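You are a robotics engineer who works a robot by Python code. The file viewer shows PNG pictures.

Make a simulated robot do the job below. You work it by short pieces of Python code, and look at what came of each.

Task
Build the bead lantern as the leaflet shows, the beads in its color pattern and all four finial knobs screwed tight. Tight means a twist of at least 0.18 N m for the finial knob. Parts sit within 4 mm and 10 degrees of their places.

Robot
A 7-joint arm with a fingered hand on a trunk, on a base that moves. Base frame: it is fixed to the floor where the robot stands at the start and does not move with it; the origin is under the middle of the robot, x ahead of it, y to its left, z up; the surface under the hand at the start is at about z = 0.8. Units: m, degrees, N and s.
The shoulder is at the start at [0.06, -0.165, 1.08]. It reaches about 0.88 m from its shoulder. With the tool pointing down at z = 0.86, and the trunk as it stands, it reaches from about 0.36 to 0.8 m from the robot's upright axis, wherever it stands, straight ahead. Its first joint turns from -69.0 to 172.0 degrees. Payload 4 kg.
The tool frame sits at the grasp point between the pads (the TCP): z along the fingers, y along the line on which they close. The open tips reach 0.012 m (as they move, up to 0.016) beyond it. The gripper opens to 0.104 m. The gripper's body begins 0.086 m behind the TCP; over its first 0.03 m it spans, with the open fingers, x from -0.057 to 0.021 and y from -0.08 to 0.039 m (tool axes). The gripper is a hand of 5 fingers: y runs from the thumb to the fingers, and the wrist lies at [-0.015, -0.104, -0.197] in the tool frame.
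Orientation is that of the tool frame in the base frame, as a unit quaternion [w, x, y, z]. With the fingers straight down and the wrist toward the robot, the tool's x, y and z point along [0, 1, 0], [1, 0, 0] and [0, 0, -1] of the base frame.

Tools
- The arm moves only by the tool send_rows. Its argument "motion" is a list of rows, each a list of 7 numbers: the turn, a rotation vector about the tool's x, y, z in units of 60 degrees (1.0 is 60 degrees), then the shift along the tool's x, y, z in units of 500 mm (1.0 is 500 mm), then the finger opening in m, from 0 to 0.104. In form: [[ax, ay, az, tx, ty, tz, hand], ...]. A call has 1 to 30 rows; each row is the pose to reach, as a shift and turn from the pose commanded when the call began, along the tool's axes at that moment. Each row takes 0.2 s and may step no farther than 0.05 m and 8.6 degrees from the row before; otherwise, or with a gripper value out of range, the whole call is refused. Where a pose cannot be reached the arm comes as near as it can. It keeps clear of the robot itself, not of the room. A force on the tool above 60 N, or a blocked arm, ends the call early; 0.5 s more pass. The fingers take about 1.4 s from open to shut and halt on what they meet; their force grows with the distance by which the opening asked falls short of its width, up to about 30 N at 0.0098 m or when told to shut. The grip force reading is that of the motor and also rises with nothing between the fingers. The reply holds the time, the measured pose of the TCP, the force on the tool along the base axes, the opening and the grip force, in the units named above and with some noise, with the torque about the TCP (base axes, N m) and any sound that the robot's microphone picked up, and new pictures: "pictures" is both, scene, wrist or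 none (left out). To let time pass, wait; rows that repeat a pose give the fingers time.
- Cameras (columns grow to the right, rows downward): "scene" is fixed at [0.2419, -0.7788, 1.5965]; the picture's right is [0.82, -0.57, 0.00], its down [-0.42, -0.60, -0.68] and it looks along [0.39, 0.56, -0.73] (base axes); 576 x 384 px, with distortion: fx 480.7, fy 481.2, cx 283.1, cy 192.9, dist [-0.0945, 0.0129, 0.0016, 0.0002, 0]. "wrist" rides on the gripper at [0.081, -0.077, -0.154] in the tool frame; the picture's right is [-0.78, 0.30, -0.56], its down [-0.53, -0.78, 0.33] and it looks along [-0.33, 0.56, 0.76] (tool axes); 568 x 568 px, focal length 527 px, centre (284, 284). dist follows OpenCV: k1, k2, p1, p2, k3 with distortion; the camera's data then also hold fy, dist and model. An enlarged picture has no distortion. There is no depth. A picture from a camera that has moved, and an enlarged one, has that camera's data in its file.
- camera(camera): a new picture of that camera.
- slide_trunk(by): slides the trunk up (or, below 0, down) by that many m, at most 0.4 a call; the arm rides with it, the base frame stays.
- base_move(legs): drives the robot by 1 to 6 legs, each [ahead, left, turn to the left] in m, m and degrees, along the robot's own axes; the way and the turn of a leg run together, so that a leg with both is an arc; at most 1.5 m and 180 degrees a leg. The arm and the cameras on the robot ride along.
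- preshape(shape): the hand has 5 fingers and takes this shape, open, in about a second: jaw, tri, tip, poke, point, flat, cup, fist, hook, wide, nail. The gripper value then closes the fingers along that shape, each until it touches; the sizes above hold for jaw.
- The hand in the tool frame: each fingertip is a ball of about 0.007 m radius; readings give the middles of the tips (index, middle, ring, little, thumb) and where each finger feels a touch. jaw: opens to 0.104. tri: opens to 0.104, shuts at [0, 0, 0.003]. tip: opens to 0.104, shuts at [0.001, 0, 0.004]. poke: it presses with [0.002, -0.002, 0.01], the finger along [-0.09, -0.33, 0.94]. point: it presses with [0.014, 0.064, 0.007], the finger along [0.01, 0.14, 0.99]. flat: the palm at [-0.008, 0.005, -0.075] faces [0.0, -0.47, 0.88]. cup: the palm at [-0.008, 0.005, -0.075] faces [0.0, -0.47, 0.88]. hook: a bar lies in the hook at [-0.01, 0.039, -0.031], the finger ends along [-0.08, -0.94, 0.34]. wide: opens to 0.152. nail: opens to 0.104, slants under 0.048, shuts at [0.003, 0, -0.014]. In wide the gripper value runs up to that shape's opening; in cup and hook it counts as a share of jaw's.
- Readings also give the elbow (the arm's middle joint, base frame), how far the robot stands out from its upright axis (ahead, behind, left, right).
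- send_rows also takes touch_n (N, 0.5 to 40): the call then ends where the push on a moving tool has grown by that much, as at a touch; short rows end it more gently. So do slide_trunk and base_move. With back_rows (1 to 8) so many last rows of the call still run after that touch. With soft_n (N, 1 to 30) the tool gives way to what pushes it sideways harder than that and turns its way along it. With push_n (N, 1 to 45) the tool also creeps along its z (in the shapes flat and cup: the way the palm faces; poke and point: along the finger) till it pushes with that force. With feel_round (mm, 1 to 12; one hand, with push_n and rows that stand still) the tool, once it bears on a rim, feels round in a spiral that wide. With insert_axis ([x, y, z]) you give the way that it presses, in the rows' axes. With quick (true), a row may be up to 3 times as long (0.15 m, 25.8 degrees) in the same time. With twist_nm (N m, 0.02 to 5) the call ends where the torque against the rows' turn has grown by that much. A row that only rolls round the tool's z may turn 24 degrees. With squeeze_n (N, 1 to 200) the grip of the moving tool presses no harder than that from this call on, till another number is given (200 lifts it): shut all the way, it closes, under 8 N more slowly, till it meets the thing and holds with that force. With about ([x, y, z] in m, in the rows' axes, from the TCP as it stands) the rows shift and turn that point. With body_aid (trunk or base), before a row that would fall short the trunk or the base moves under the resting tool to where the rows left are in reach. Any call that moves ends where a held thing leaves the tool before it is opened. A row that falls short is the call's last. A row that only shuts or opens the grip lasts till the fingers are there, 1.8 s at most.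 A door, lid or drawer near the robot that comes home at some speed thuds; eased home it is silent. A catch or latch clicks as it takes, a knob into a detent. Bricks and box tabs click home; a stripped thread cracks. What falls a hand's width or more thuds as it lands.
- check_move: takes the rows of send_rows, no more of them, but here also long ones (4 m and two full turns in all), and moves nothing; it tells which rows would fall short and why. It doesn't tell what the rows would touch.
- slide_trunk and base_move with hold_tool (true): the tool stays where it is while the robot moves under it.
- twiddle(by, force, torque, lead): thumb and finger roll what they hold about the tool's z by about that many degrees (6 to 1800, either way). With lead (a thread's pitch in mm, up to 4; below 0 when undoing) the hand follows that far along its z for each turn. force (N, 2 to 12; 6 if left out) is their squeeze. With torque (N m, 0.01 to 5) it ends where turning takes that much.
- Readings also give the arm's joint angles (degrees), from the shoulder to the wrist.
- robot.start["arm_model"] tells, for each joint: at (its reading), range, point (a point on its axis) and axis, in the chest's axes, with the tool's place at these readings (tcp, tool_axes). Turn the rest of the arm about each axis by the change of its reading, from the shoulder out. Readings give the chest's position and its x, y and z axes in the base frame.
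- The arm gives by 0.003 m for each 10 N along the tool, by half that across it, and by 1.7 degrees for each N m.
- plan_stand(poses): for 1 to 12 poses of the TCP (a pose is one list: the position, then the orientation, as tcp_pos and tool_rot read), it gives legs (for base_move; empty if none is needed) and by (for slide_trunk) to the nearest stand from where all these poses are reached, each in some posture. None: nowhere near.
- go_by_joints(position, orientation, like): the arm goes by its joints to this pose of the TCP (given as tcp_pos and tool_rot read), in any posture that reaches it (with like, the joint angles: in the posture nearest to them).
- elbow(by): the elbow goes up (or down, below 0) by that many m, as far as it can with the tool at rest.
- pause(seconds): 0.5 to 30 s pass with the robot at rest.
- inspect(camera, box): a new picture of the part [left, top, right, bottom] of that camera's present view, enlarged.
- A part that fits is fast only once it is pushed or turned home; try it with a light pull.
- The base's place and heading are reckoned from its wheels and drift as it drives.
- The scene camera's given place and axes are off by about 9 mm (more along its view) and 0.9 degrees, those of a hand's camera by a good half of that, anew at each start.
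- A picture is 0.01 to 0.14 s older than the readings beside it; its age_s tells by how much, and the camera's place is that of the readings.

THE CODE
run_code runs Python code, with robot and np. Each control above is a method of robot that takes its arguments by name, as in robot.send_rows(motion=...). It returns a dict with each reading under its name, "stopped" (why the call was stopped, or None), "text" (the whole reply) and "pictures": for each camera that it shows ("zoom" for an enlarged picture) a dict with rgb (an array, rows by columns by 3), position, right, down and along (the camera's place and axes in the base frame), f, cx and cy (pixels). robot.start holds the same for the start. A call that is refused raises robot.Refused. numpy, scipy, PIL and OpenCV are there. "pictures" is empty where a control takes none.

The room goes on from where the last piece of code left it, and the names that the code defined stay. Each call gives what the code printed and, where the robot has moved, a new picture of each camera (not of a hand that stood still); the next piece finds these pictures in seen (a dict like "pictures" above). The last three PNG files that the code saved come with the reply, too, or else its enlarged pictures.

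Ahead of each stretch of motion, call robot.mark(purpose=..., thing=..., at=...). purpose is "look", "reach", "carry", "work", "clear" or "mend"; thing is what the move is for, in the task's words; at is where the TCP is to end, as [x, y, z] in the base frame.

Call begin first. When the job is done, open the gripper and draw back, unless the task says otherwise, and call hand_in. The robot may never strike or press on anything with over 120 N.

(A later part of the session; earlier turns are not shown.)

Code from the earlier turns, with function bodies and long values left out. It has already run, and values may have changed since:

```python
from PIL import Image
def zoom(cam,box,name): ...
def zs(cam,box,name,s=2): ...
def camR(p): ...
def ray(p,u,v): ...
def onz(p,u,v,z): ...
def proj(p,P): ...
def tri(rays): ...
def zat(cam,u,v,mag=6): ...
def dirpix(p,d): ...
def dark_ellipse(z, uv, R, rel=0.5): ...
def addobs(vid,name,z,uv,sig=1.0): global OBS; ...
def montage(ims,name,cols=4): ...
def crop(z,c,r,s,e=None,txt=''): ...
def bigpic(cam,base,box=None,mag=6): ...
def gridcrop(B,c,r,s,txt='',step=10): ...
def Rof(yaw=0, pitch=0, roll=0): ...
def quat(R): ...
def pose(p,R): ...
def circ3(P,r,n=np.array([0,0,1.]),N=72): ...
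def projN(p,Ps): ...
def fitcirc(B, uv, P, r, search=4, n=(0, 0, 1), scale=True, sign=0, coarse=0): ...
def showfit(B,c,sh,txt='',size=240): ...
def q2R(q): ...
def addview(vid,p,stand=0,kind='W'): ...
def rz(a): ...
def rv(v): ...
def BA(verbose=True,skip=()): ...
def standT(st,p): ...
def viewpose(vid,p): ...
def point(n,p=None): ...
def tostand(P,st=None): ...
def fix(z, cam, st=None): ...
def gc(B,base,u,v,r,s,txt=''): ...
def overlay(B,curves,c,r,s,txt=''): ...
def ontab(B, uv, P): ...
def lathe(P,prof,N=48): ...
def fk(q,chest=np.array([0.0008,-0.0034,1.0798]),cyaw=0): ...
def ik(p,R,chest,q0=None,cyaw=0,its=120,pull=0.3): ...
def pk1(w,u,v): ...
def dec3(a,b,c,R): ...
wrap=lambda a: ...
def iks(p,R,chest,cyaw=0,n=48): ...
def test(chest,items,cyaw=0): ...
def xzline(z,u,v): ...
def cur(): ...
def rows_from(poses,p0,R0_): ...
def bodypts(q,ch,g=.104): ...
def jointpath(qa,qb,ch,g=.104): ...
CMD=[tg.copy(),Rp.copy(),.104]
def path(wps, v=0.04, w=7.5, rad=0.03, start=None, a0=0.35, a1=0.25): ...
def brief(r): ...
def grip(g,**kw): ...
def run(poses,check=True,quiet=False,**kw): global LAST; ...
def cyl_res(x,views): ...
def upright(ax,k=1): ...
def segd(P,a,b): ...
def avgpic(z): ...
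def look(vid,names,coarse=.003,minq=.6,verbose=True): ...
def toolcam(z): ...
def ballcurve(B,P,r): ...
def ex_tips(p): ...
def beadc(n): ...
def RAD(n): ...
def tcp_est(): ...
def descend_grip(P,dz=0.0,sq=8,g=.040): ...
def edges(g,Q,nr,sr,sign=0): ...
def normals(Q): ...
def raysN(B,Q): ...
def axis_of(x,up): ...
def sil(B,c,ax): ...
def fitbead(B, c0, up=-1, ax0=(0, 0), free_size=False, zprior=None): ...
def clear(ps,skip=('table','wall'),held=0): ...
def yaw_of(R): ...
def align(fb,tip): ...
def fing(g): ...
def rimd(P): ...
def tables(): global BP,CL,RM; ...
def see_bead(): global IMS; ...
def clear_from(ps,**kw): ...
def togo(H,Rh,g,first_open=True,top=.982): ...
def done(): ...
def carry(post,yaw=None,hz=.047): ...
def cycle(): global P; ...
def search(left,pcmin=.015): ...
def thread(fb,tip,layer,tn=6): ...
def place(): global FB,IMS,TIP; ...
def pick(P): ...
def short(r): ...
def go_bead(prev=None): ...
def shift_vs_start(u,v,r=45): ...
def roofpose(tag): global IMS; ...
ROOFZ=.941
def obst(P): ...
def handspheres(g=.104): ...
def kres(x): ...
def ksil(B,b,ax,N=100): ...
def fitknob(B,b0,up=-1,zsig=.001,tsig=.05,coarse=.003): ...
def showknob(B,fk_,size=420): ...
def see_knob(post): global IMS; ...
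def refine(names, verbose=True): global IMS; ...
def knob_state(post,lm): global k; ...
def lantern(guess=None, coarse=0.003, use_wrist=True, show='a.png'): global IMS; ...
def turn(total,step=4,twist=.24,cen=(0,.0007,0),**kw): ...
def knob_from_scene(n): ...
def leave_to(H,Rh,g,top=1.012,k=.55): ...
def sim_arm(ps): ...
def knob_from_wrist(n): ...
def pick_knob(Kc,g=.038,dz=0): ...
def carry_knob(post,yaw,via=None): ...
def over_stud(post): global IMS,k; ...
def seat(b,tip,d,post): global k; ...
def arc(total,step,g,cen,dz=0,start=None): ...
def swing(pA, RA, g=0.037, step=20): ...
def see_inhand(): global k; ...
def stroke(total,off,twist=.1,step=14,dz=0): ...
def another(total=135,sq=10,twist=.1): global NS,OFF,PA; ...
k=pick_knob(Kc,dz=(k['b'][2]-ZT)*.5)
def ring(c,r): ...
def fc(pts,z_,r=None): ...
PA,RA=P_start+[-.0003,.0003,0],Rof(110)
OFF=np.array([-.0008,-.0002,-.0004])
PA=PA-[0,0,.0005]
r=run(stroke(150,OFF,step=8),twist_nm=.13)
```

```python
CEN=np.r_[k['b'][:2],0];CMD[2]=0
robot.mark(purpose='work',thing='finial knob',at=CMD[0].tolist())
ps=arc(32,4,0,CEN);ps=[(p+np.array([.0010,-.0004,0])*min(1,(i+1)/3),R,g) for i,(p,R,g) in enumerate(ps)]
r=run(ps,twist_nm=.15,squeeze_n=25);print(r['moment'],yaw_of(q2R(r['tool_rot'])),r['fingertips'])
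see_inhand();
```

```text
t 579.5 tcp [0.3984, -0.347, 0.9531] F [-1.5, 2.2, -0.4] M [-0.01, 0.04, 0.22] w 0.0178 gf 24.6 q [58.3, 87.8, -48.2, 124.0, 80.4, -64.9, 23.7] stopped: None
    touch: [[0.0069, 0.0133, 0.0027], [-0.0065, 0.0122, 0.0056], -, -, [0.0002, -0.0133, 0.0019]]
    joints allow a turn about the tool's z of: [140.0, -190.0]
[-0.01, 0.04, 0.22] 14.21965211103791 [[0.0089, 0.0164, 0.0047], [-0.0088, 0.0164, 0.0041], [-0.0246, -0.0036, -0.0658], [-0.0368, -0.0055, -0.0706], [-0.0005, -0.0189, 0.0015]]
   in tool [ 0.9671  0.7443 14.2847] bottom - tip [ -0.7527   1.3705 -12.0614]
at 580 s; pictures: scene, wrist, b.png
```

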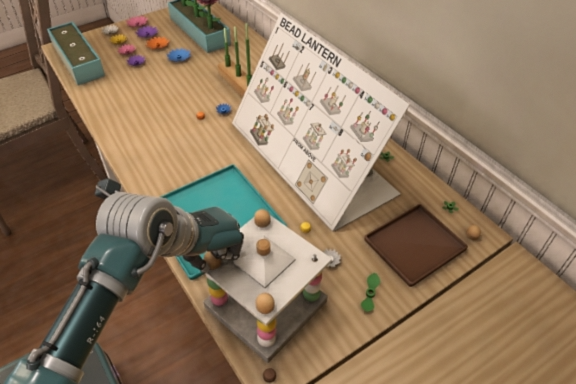

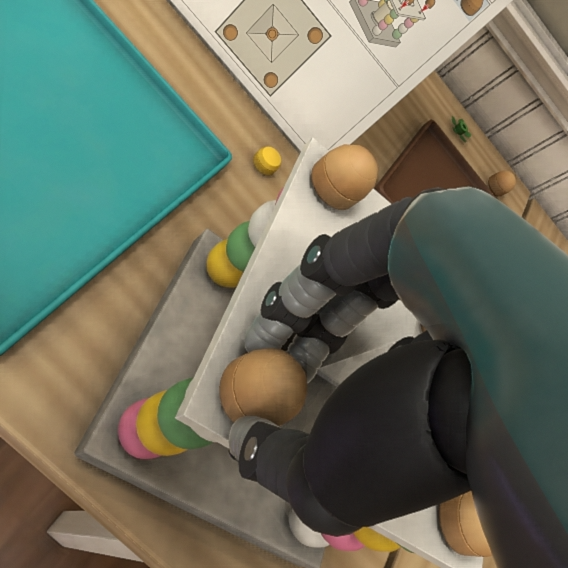

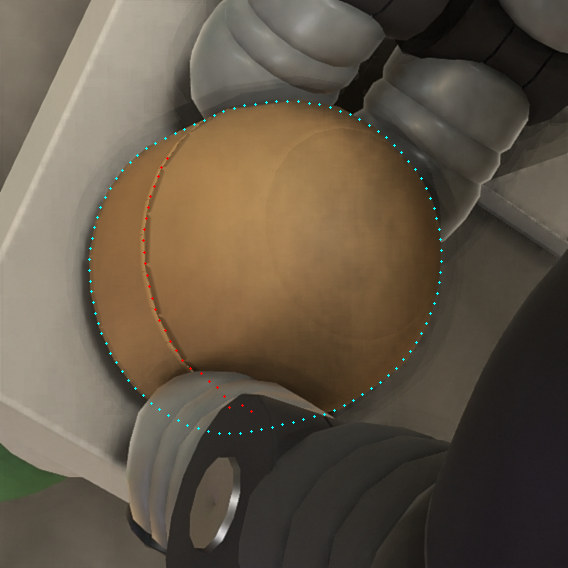

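```python
robot.mark(purpose='work',thing='finial knob',at=CMD[0].tolist())
ps=arc(9,4,0,CEN);ps=[(p+np.array([-.0002,.0003,0])*min(1,(i+1)/2),R,g) for i,(p,R,g) in enumerate(ps)]
r=run(ps,twist_nm=.06);print(r['moment'],yaw_of(q2R(r['tool_rot'])),r['fingertips'])
see_inhand();lantern(use_wrist=False)
```

```text
t 580.7 tcp [0.3975, -0.3465, 0.9525] F [-0.9, -1.3, 0.4] M [0.02, 0.02, 0.2] w 0.0178 gf 25.3 q [58.5, 86.7, -47.9, 126.9, 73.1, -69.3, 36.7] stopped: None
    touch: [[0.0067, 0.0131, 0.0032], [-0.0064, 0.0116, 0.005], -, -, [0.0002, -0.0129, 0.0017]]
    joints allow a turn about the tool's z of: [130.0, -200.0]
[0.02, 0.02, 0.2] 4.782825917537186 [[0.0091, 0.0175, 0.0028], [-0.0088, 0.0164, 0.0041], [-0.0246, -0.0036, -0.0658], [-0.0368, -0.0055, -0.0706], [-0.0005, -0.0189, 0.0015]]
   in tool [ 0.8748  0.7309 14.1478] bottom - tip [ -1.2522   0.6416 -11.8731]
lantern moved mm [-3.8551 -1.62  ] deg 13.64 step [ 0.0004 -0.0098] [('scene', 'BR')] [-0.  0.]
at 581 s; pictures: scene, wrist, b.png, a.png
```

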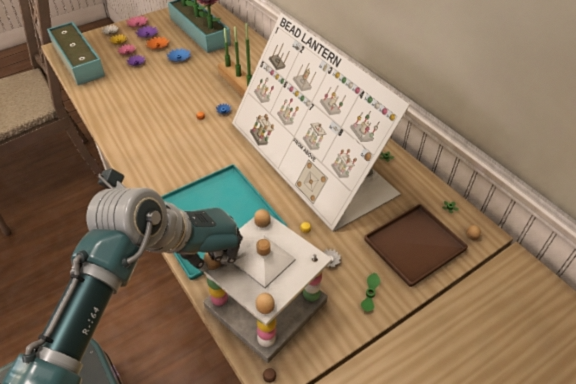

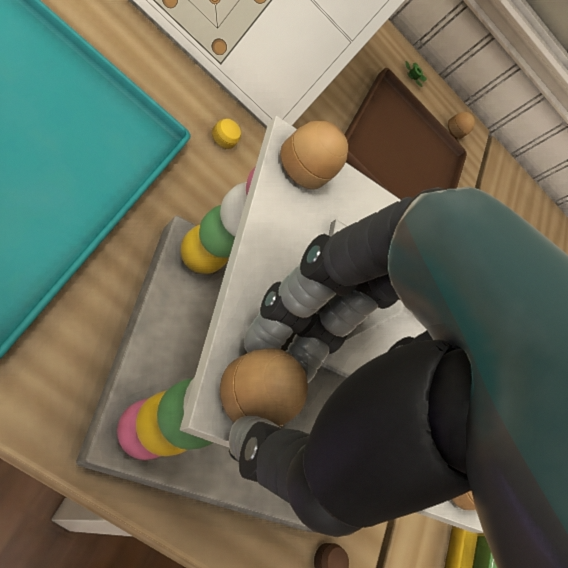

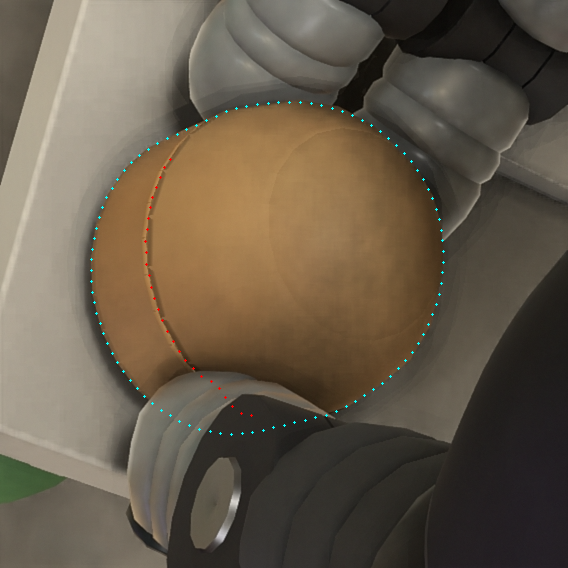

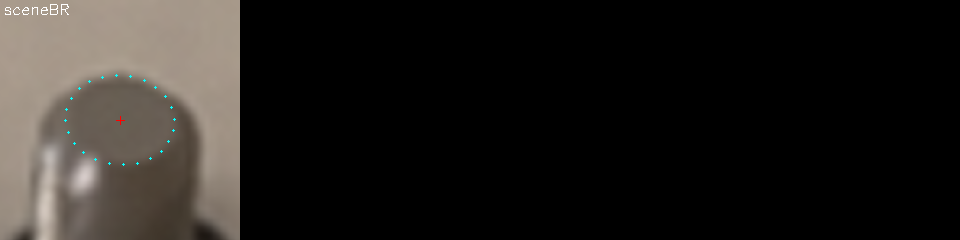

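```python
za=robot.inspect(camera='wrist',box=[215,345,310,440])['pictures']['zoom']['rgb']
robot.mark(purpose='work',thing='finial knob',at=CMD[0].tolist())
ps=arc(14,4,0,CEN)
r=run(ps,twist_nm=.08);print(r['moment'],yaw_of(q2R(r['tool_rot'])),r['fingertips'])
zb=robot.inspect(camera='wrist',box=[215,345,310,440])['pictures']['zoom']['rgb']
Image.fromarray(np.hstack([za,zb])).save('a.png')
```

```text
t 582.1 tcp [0.3973, -0.346, 0.9525] F [-0.6, -2.5, 0.5] M [0.0, 0.02, 0.24] w 0.0176 gf 25.3 q [59.2, 83.0, -47.4, 129.6, 64.6, -79.6, 54.1] stopped: None
    touch: [[0.0071, 0.0136, 0.0034], [-0.0066, 0.0121, 0.0052], -, -, [0.0004, -0.0129, 0.0021]]
    joints allow a turn about the tool's z of: [120.0, -220.0]
[0.0, 0.02, 0.24] -9.244666886845021 [[0.0091, 0.0175, 0.0028], [-0.0088, 0.0164, 0.0041], [-0.0246, -0.0036, -0.0658], [-0.0368, -0.0055, -0.0706], [-0.0009, -0.018, 0.0019]]
at 582 s; pictures: scene, wrist, a.png
```

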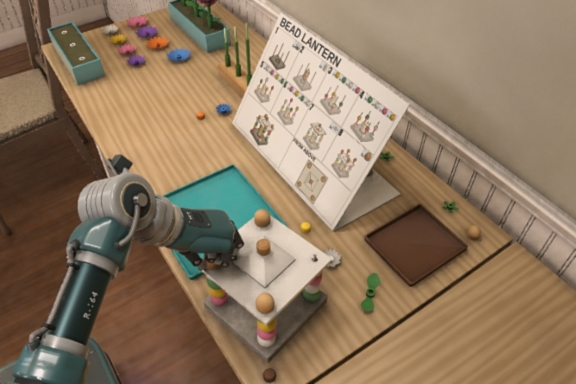

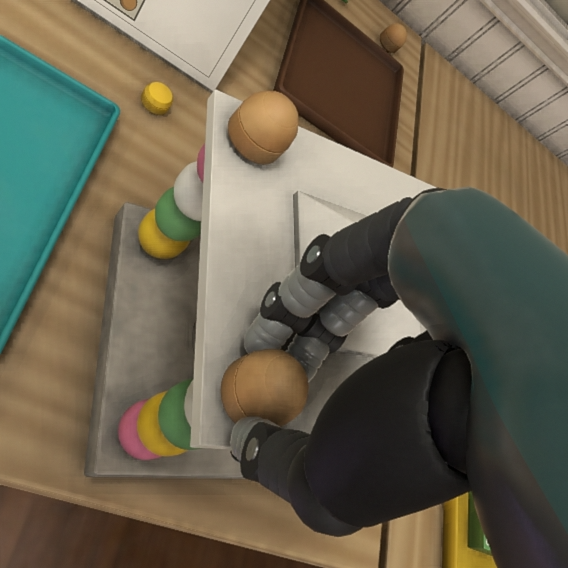

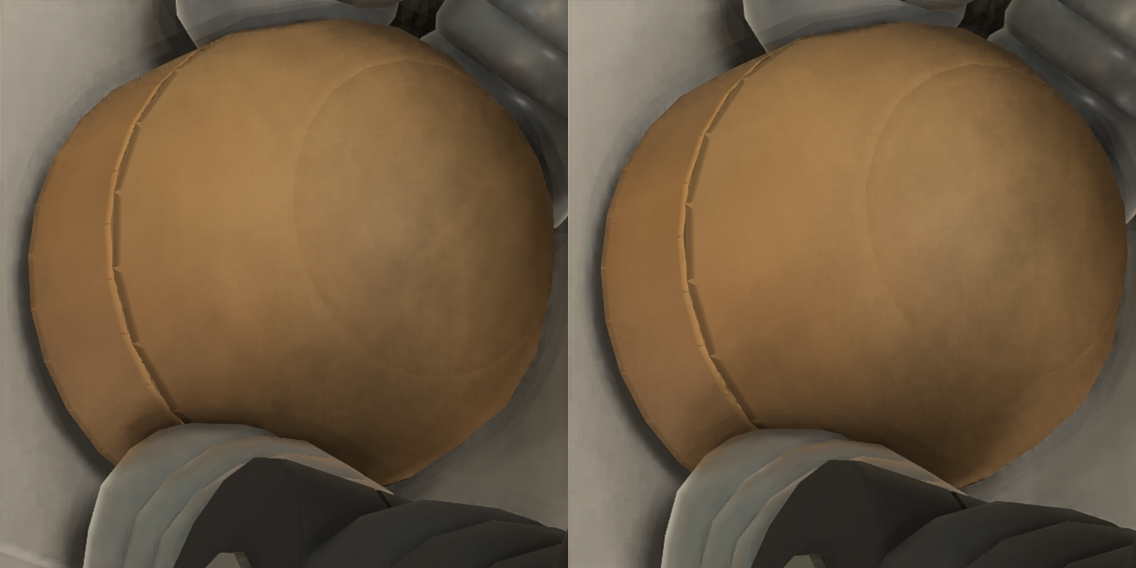

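```python
robot.mark(purpose='work',thing='finial knob',at=CMD[0].tolist())
ps=arc(13,4,0,CEN);ps=[(p+np.array([0,-.0003,0])*min(1,(i+1)/2),R,g) for i,(p,R,g) in enumerate(ps)]
r=run(ps,twist_nm=.07,squeeze_n=27);print(r['moment'],yaw_of(q2R(r['tool_rot'])),r['fingertips'])
zc=robot.inspect(camera='wrist',box=[215,345,310,440])['pictures']['zoom']['rgb']
Image.fromarray(np.hstack([zb,zc])).save('a.png')
```

```text
t 583.4 tcp [0.3985, -0.3471, 0.9544] F [-3.3, -1.9, 0.4] M [0.0, 0.01, 0.26] w 0.0172 gf 26.8 q [60.2, 78.4, -47.5, 130.7, 59.2, -90.6, 67.3] stopped: None
    touch: [[0.0078, 0.0128, 0.0022], [-0.0071, 0.0122, 0.0057], -, -, [-0.0004, -0.0138, 0.0018]]
    joints allow a turn about the tool's z of: [110.0, -230.0]
[0.0, 0.01, 0.26] -21.761874300074417 [[0.0098, 0.0163, 0.0043], [-0.0085, 0.0149, 0.0037], [-0.0246, -0.0036, -0.0658], [-0.0368, -0.0055, -0.0706], [-0.0009, -0.018, 0.0019]]
at 583 s; pictures: scene, wrist, a.png
```

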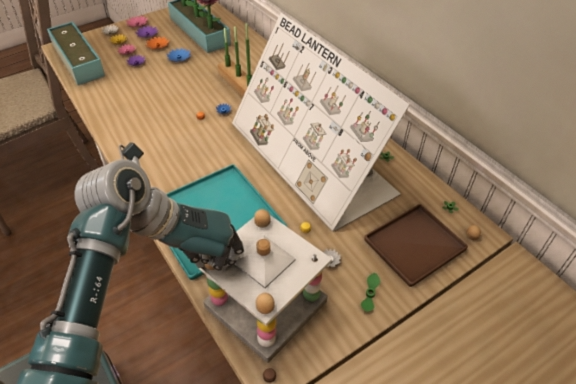

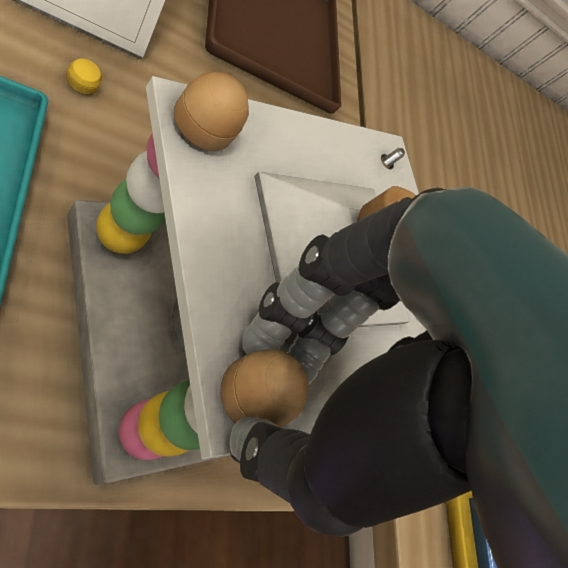

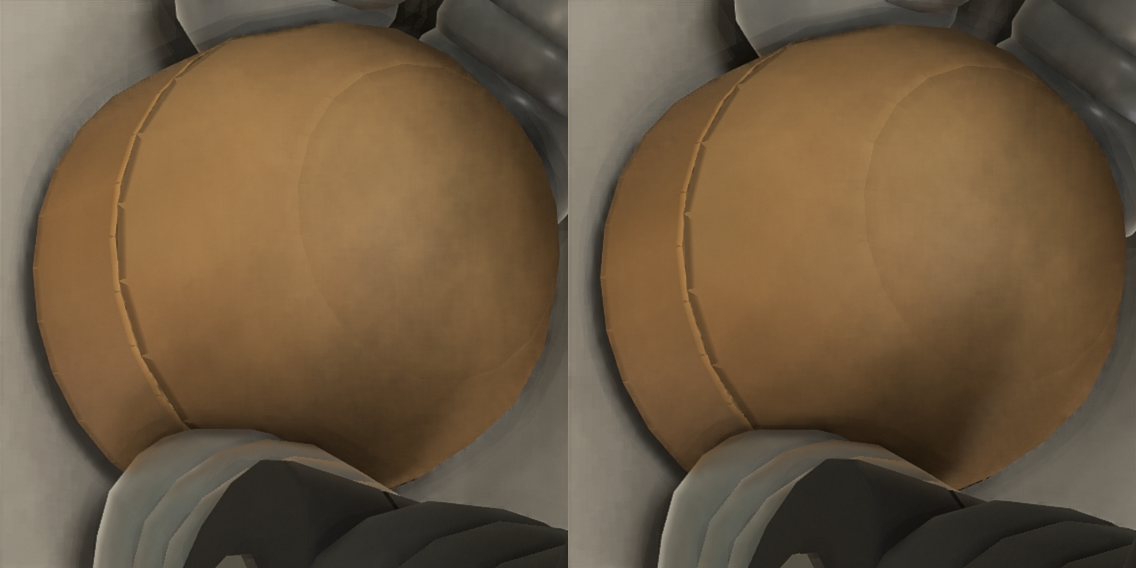

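```python
PB=np.r_[tostand(point('BL'))[:2],ROOFZ-.001]
p,R=CMD[0].copy(),CMD[1];g=.037;Rh=Rof(0)
H=PB+[0,0,.048]
ps=[(p,R,g)]+path([(np.r_[p[:2],.995],R,g),(np.r_[H[:2],.997],Rh,g),(H,Rh,g)],v=.035,rad=[.014,.008],start=(p,R,g))
for q in ps:print(q[0],round(yaw_of(q[1])),q[2])
sv=list(CMD);CMD[:]=list(ps[2]);print({a:b for a,b in clear(ps[3:]).items() if b<.05});CMD[:]=sv
print({a:b for a,b in clear(ps+[(PB+[0,0,.014],Rh,g),(PB+[0,0,.014],Rof(-30),g)]).items() if b<.05},sim_arm(ps))
robot.mark(purpose='mend',thing='finial knob',at=(PB+[0,0,.014]).tolist())
r=run(ps);short(r)
base=fix(avgpic(robot.camera(camera='wrist')['pictures']['wrist']),'wrist');z=fix(avgpic(zat('wrist',*proj(base,PB+[0,0,.013]),4)),'wrist')
kb=fitknob(z,PB,up=1,zsig=.0005,tsig=.003,coarse=.004);print(kb['b'],(kb['b']-PB)*1000,kb['inl']);Image.fromarray(showknob(z,kb,568)).save('a.png')
```

```text
[ 0.3987 -0.3461  0.9534] -23 0.037
[ 0.3987 -0.3461  0.9636] -23 0.037
[ 0.3989 -0.3461  0.9838] -23 0.037
[ 0.4197 -0.341   0.9954] -18 0.037
[ 0.4478 -0.334   0.9959] -13 0.037
[ 0.476  -0.3271  0.9964] -7 0.037
[ 0.4971 -0.3219  0.9967] -3 0.037
[ 0.5098 -0.3188  0.9948] 0 0.037
[ 0.5116 -0.3183  0.988 ] 0 0.037
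{'posts': 0.026, 'stack': 0.045, 'roof': 0.036, 'handle': 0.019, 'knobs': 0.013}
{'posts': 0.013, 'candle': 0.041, 'stack': 0.013, 'roof': 0.001, 'handle': 0.01, 'knobs': 0.002} ({}, 'margin', 13, [68.0, 61.0, -47.0, 107.0, 63.0, -86.0, 37.0], [0.18, -0.51, 1.05])
t 586.5 tcp [0.5116, -0.3165, 0.9885] F [-0.2, 0.1, -0.8] M [-0.02, 0.01, 0.03] w 0.0374 gf 0.1 q [69.5, 61.4, -48.7, 107.0, 63.3, -85.3, 36.4] stopped: None
    joints allow a turn about the tool's z of: [160.0, -180.0]
  t 586.5 tcp [0.5116, -0.3165, 0.9885] F [-0.2, 0.1, -0.8] w 0.0374 gf 0.1 q [70, 61, -49, 107, 63, -85, 36] el [0.17, -0.51, 1.06] [] 
[ 0.5113 -0.3179  0.9408] [-0.3376  0.4079  0.7758] (0.89, 1.0)
at 587 s; pictures: scene, wrist, a.png
```

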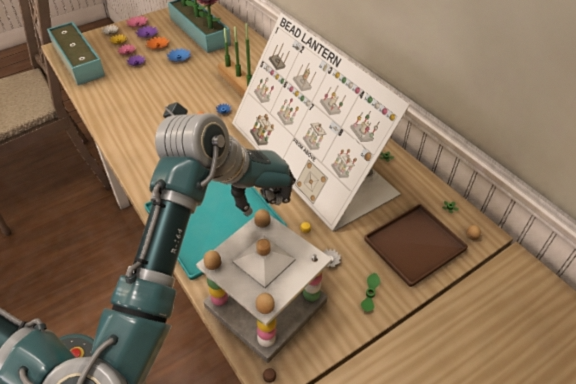

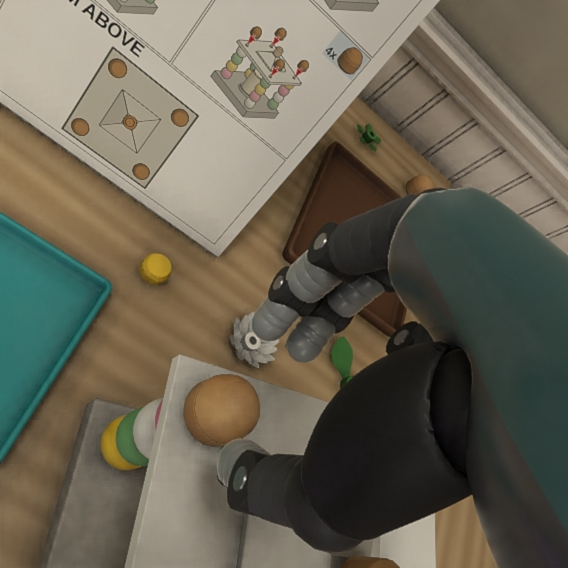

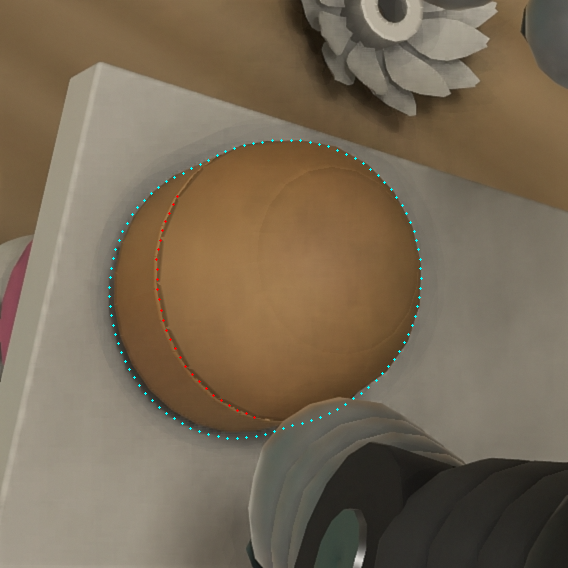

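```python
p,R=tcp_est();err=p-CMD[0];Kb=np.r_[kb['b'][:2],kb['b'][2]-.0003]
G=Kb+[0,0,.0139]-CMD[1]@[.0005,.0010,0]-np.r_[err[:2]*.7,err[2]*.6];print(G,err)
robot.mark(purpose='mend',thing='finial knob',at=G.tolist())
r=run([(np.r_[G[:2],CMD[0][2]-.01],CMD[1],g),(G,CMD[1],g)],touch_n=4,quiet=True);short(r)
tip=tostand(point('BL'));see_inhand();
```

```text
[ 0.5093 -0.3192  0.9541] [0.0013 0.0011 0.0005]
  t 588.3 tcp [0.5091, -0.318, 0.9537] F [-0.8, 0.4, 0.4] w 0.0374 gf 0.0 q [65, 63, -50, 109, 61, -81, 38] el [0.16, -0.51, 1.04] [] 
   in tool [-0.9204  2.7196 14.583 ] bottom - tip [  0.4846  -0.0638 -12.5369]
at 588 s; pictures: scene, wrist, b.png
```

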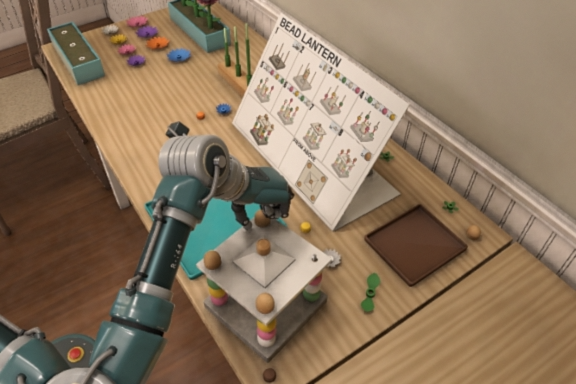

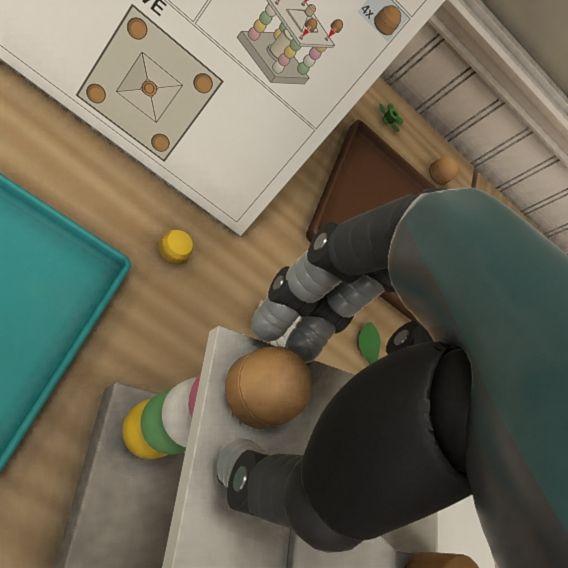

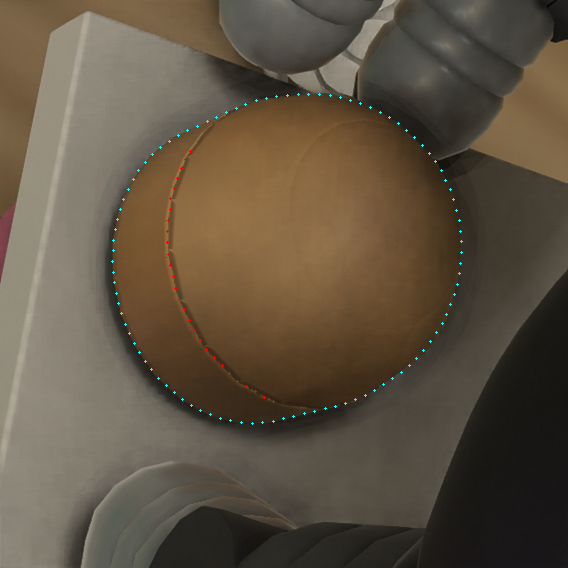

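```python
G=CMD[0]+CMD[1]@[-.0013,.0016,.0003]
r=run([(G,CMD[1],.032),(G,CMD[1],0)],squeeze_n=26,quiet=True);short(r);print(r['moment'],r['fingertips'])
if r['gripper_force']<20:
    r=grip(0.0,quiet=True);short(r)
see_inhand();CEN=np.r_[k['b'][:2],0]
za=robot.inspect(camera='wrist',box=[215,345,310,440])['pictures']['zoom']['rgb']
F=np.array(r['ft_force'])
if np.hypot(*F[:2])<3.5 and abs(k['b'][0])<.002 and -.0005<k['b'][1]<.0025:
    ps=arc(14,3,0,CEN);ps=[(p+np.r_[F[:2]*.00015,0],R,g_) for p,R,g_ in ps]
    r=run(ps,twist_nm=.27);print(r['moment'],yaw_of(q2R(r['tool_rot'])),r['fingertips'])
    zb=robot.inspect(camera='wrist',box=[215,345,310,440])['pictures']['zoom']['rgb']
    Image.fromarray(np.hstack([za,zb])).save('a.png')
```

```text
t 590.2 tcp [0.5098, -0.3204, 0.9524] F [-1.1, 0.6, -0.8] w 0.0189 gf 26.1 q [65, 63, -50, 108, 61, -81, 37] el [0.16, -0.51, 1.04] ['touch: [[0.0076, 0.0138, 0.0035], [-0.006, 0.0129, 0.0043], -, -, [-0.0008, -0.0121, 0.0018]]'] 
[0.05, 0.0, -0.06] [[0.0102, 0.0167, 0.0045], [-0.0087, 0.016, 0.0029], [-0.0246, -0.0074, -0.0618], [-0.0366, -0.0076, -0.0673], [0.0001, -0.0172, 0.0024]]
   in tool [ 0.9774  1.3534 14.416 ] bottom - tip [  0.6833  -0.9031 -13.1209]
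t 592.0 tcp [0.5106, -0.3201, 0.9528] F [-0.8, 0.7, -0.1] M [-0.02, 0.03, 0.13] w 0.0178 gf 26.2 q [65.8, 60.1, -50.6, 109.9, 53.5, -89.1, 52.4] stopped: None
    touch: [[0.0072, 0.0137, 0.0044], [-0.0051, 0.0134, 0.0052], -, -, [-0.0023, -0.013, 0.0021]]
    joints allow a turn about the tool's z of: [140.0, -200.0]
[-0.02, 0.03, 0.13] -13.807856610096199 [[0.01, 0.016, 0.0039], [-0.0087, 0.016, 0.0029], [-0.0253, -0.0039, -0.0645], [-0.0369, -0.0053, -0.0705], [-0.0028, -0.017, 0.0022]]
at 592 s; pictures: scene, wrist, b.png, a.png
```

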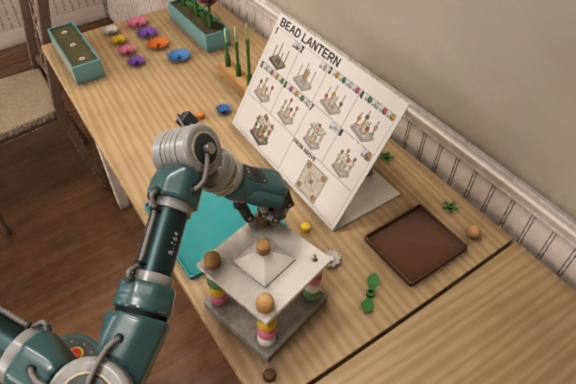

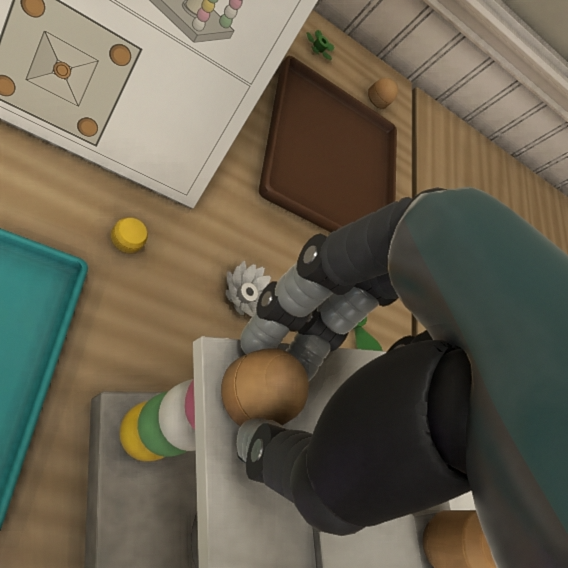

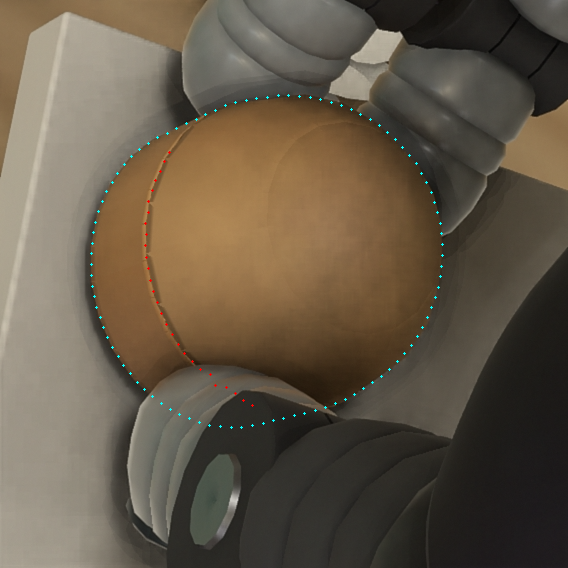

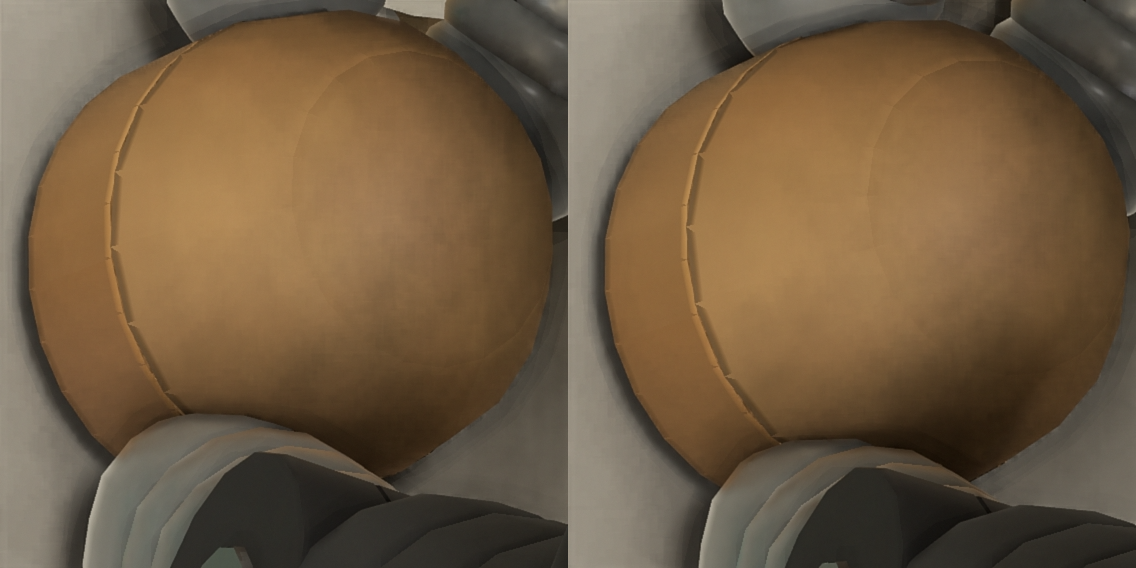

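```python
ps=arc(16,3,0,CEN)
r=run(ps,twist_nm=.15);print(r['moment'],yaw_of(q2R(r['tool_rot'])),r['fingertips'])
zc=robot.inspect(camera='wrist',box=[215,345,310,440])['pictures']['zoom']['rgb']
Image.fromarray(np.hstack([zb,zc])).save('a.png')
```

```text
t 593.7 tcp [0.5101, -0.3197, 0.9537] F [-2.9, -0.8, -0.3] M [-0.03, -0.01, 0.14] w 0.0187 gf 25.2 q [67.8, 56.1, -53.0, 109.6, 47.3, -99.5, 67.4] stopped: None
    touch: [[0.0072, 0.0144, 0.0038], [-0.0059, 0.0119, 0.0045], -, -, [0.0002, -0.0125, 0.0023]]
    joints allow a turn about the tool's z of: [130.0, -210.0]
[-0.03, -0.01, 0.14] -29.48707582439298 [[0.0082, 0.0178, 0.0033], [-0.0087, 0.016, 0.0029], [-0.0253, -0.0039, -0.0645], [-0.0369, -0.0053, -0.0705], [-0.0009, -0.0167, 0.002]]
at 594 s; pictures: scene, wrist, a.png
```

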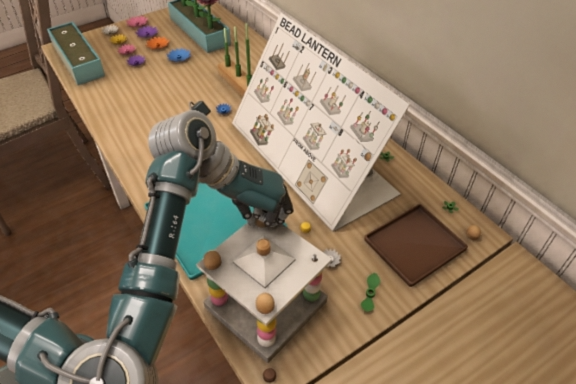

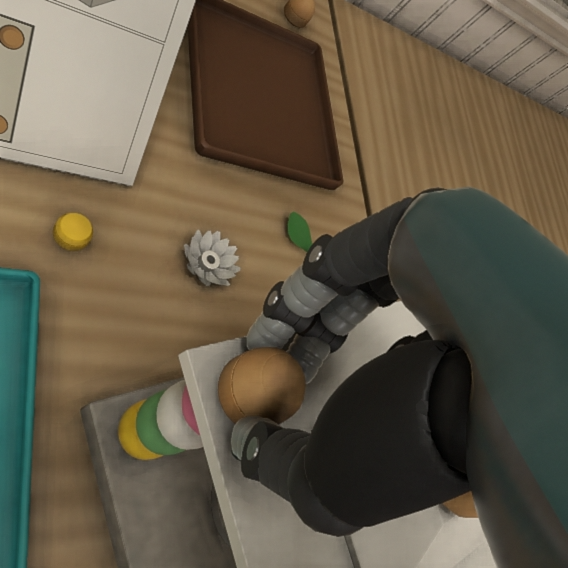

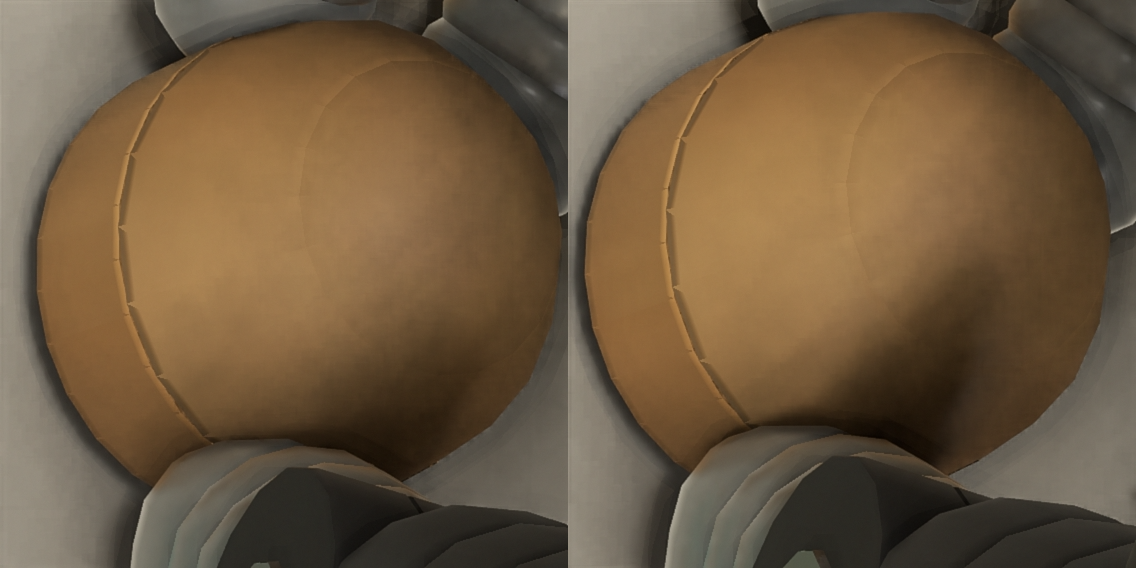

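```python
see_inhand();CEN=np.r_[k['b'][:2],0];CEN=np.array([.0008,.001,0]);CMD[2]=0
ps0=arc(-75,14,0,CEN);PA,RA=ps0[-1][0]+[-.0002,0,0],ps0[-1][1]
robot.mark(purpose='mend',thing='finial knob',at=PA.tolist())
r=run(swing(PA,RA),quiet=True);short(r);print(r['moment']);assert not r['stopped']
see_inhand();
```

```text
in tool [ 1.6167  0.9883 14.4319] bottom - tip [  0.512   -0.6534 -12.3522]
  t 596.4 tcp [0.5111, -0.3205, 0.955] F [-1.0, -0.9, 0.1] w 0.038 gf 0.0 q [64, 62, -45, 93, 91, -77, -20] el [0.17, -0.5, 1.04] [] 
[0.0, 0.02, 0.03]
   in tool [ 0.6232  1.756  15.3506] bottom - tip [  0.7731  -0.7167 -11.757 ]
at 596 s; pictures: scene, wrist, b.png
```

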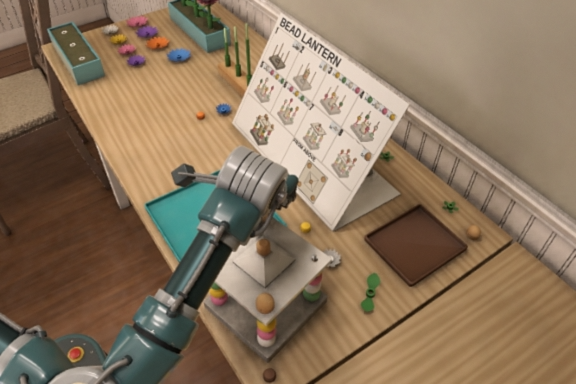

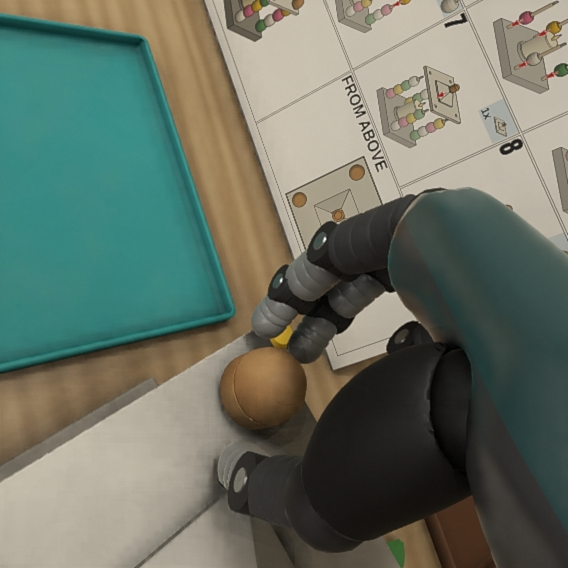

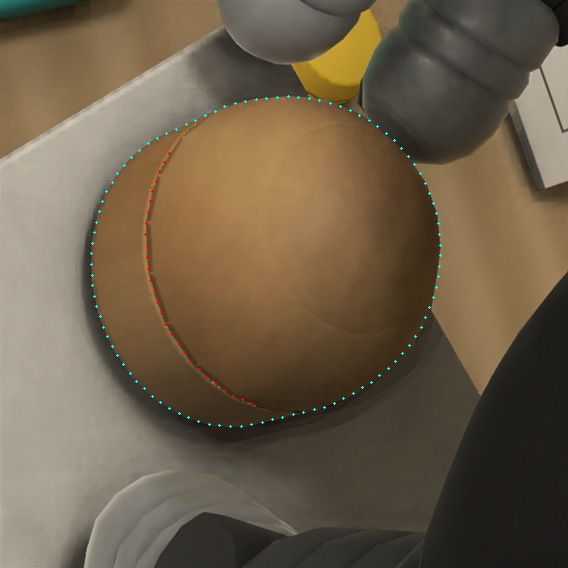

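```python
G=CMD[0]+CMD[1]@[0,.0004,.0008]
r=run([(G,CMD[1],.032),(G,CMD[1],0)],squeeze_n=26,quiet=True);short(r);print(r['moment'],r['fingertips'])
see_inhand();CEN=np.r_[k['b'][:2],0];F=np.array(r['ft_force'])
def knobpic(): return robot.inspect(camera='wrist',box=[215,345,310,440])['pictures']['zoom']['rgb']
za=knobpic()
assert np.hypot(*F[:2])<3.5 and abs(k['b'][0])<.002 and -.0005<k['b'][1]<.0025
ps=arc(45,5,0,CEN);ps=[(p+np.r_[F[:2]*.00015,0],R,g_) for p,R,g_ in ps]
r=run(ps,twist_nm=.30);print(r['moment'],yaw_of(q2R(r['tool_rot'])),r['fingertips'])
zb=knobpic();Image.fromarray(np.hstack([za,zb])).save('a.png')
```

```text
t 598.4 tcp [0.5129, -0.3196, 0.9538] F [0.8, 1.4, 0.5] w 0.0195 gf 26.4 q [64, 62, -45, 93, 91, -77, -20] el [0.17, -0.5, 1.04] ['touch: [[0.0082, 0.012, 0.0038], [-0.0058, 0.0117, 0.0033], -, -, [0.0016, -0.0133, 0.0024]]'] 
[0.02, -0.01, -0.03] [[0.0105, 0.0161, 0.0044], [-0.0085, 0.0161, 0.0024], [-0.0248, -0.0074, -0.0619], [-0.0362, -0.0078, -0.0677], [-0.0002, -0.0177, 0.0016]]
   in tool [ 0.1824  0.4869 14.4945] bottom - tip [  1.8622  -0.4172 -12.7476]
t 602.2 tcp [0.5106, -0.3184, 0.9534] F [1.6, 3.2, 0.2] M [0.08, -0.02, 0.23] w 0.0187 gf 25.9 q [65.2, 63.1, -50.0, 108.1, 61.7, -80.4, 36.8] stopped: None
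    touch: [[0.007, 0.0141, 0.0037], [-0.0075, 0.0123, 0.004], -, -, [-0.0002, -0.0124, 0.0018]]
    joints allow a turn about the tool's z of: [160.0, -180.0]
[0.08, -0.02, 0.23] 0.7287838519883617 [[0.0088, 0.0166, 0.0039], [-0.0098, 0.0159, 0.0025], [-0.0253, -0.0048, -0.0653], [-0.0369, -0.0054, -0.0709], [-0.0004, -0.0179, 0.0023]]
at 602 s; pictures: scene, wrist, b.png, a.png
```

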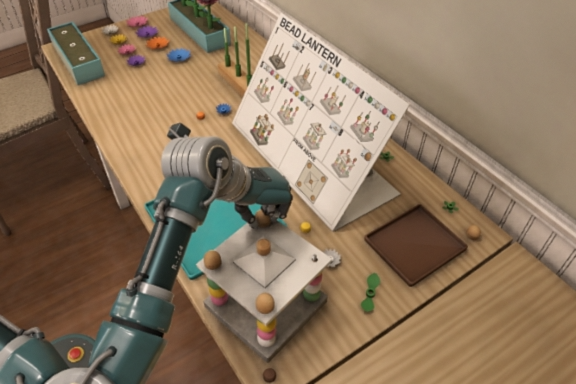

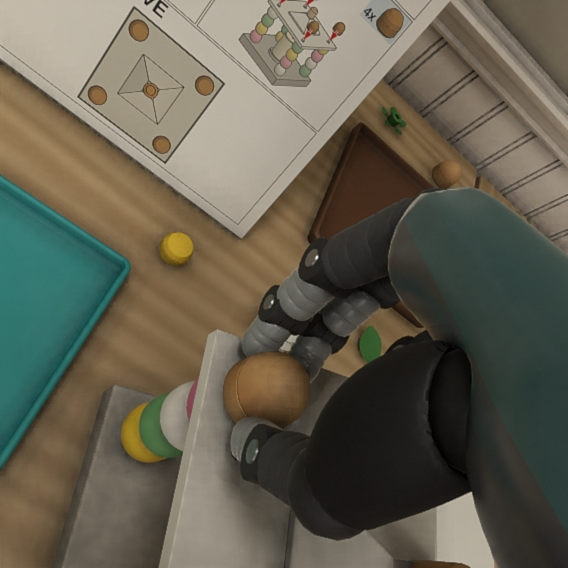

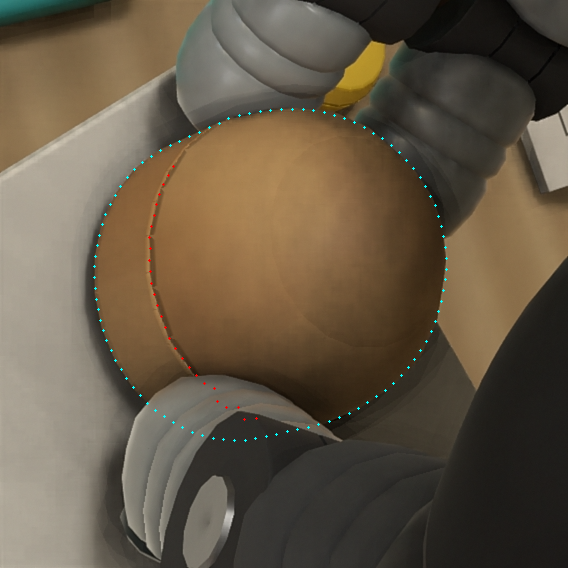

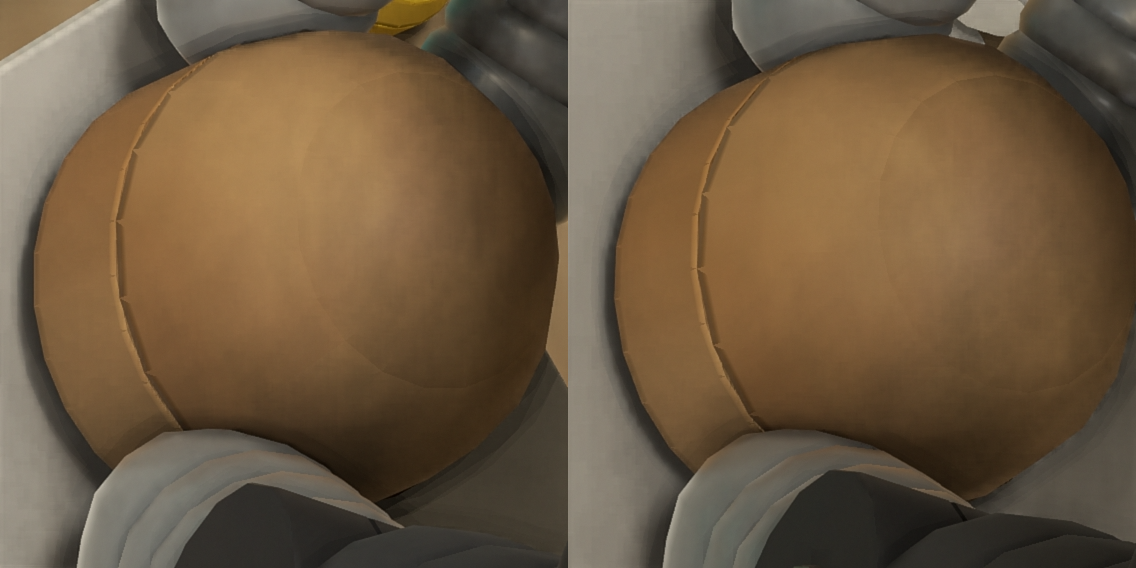

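```python
F=np.array(r['ft_force'])
ps=arc(20,4,0,CEN);ps=[(p+np.r_[F[:2]*.00018,0]*min(1,(i+1)/2),R,g_) for i,(p,R,g_) in enumerate(ps)]
r=run(ps,twist_nm=.09,squeeze_n=27);print(r['moment'],yaw_of(q2R(r['tool_rot'])),r['fingertips'])
zc=knobpic();Image.fromarray(np.hstack([zb,zc])).save('a.png')
```

```text
t 603.9 tcp [0.5107, -0.3188, 0.9534] F [3.1, 1.0, 0.0] M [0.01, -0.04, 0.21] w 0.0181 gf 27.3 q [66.6, 58.7, -51.5, 110.0, 51.0, -92.7, 58.1] stopped: None
    touch: [[0.0072, 0.0128, 0.0038], [-0.0068, 0.0121, 0.0029], -, -, [-0.0001, -0.0138, 0.0016]]
    joints allow a turn about the tool's z of: [140.0, -200.0]
[0.01, -0.04, 0.21] -19.53733919616999 [[0.0081, 0.0159, 0.0042], [-0.0097, 0.0161, 0.0032], [-0.0253, -0.0048, -0.0653], [-0.0369, -0.0054, -0.0709], [-0.0004, -0.0179, 0.0023]]
at 604 s; pictures: scene, wrist, a.png
```

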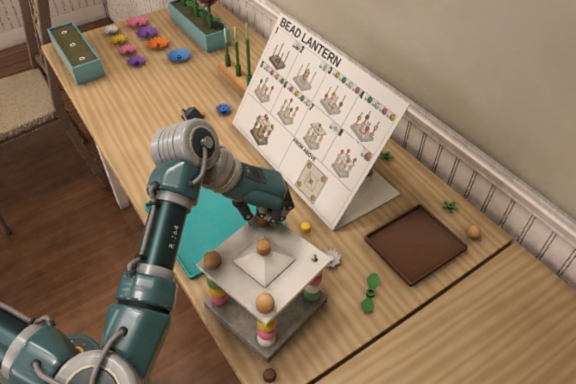

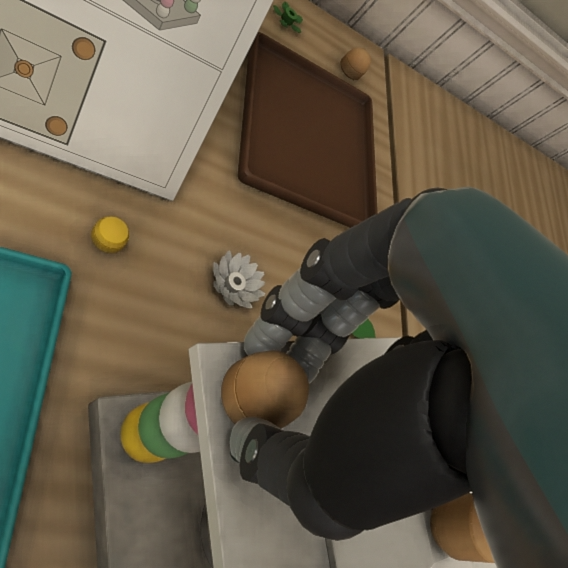

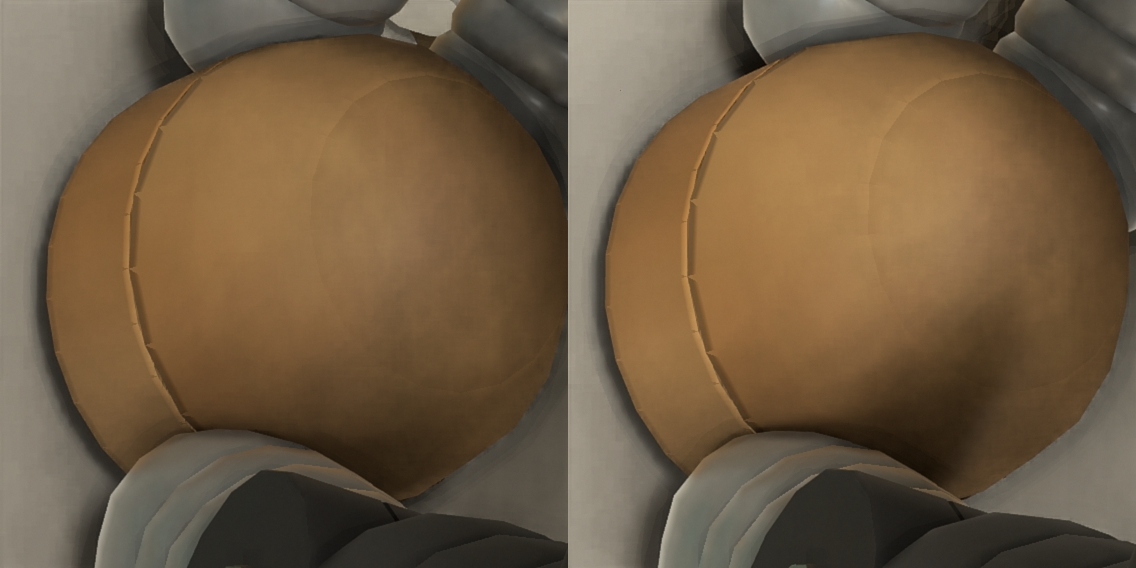

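```python
c=robot.camera(camera='wrist');print({k_:(v if k_!='pictures' else '...') for k_,v in c.items()})
ms=[]
for i in range(6):
    r=robot.pause(seconds=.5);ms.append(r['moment'])
LAST=r;print(np.array(ms),np.mean(ms,0),r['text'])
```

```text
{'stopped': None, 'text': 'taken', 'taken': '', 'pictures': '...'}
[[-0.02 -0.05  0.25]
 [ 0.03 -0.06  0.25]
 [ 0.02 -0.06  0.25]
 [ 0.01 -0.05  0.25]
 [ 0.01 -0.04  0.23]
 [ 0.04 -0.02  0.23]] [ 0.015  -0.0467  0.2433] clock: 607.0
tcp_pos: [0.5107, -0.3188, 0.9534]
tool_rot: [0.001, 0.816, 0.579, 0.001]
ft_force: [2.3, -0.5, 0.5]
mean force: [2.25, -0.57, -0.28]
moment: [0.04, -0.02, 0.23]
grip_width: 0.0181
gripper_force: 26.7
shape: tri
fingertips: [[0.0081, 0.0159, 0.0042], [-0.0097, 0.0161, 0.0032], [-0.0253, -0.0048, -0.0653], [-0.0369, -0.0054, -0.0709], [-0.0004, -0.0179, 0.0023]]
touch: [[0.0076, 0.0125, 0.0043], [-0.0068, 0.0122, 0.0031], -, -, [0.0002, -0.0145, 0.0015]]
joint angles: [66.7, 58.7, -51.6, 110.0, 51.1, -92.9, 58.0]
elbow: [0.1828, -0.4967, 1.0423]
trunk travel left (down, up): [-0.598, 0.312]
robot x, y, heading: [-0.0568, -0.045, -0.2]
stands out: [0.62, 0.24, 0.24, 0.53]
chest position: [-0.0509, -0.0506, 1.1045]
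chest axes: [[1.0, -0.0075, -0.0029], [0.0075, 1.0, 0.0034], [0.0029, -0.0034, 1.0]]
at 607 s; pictures: scene, wrist
```

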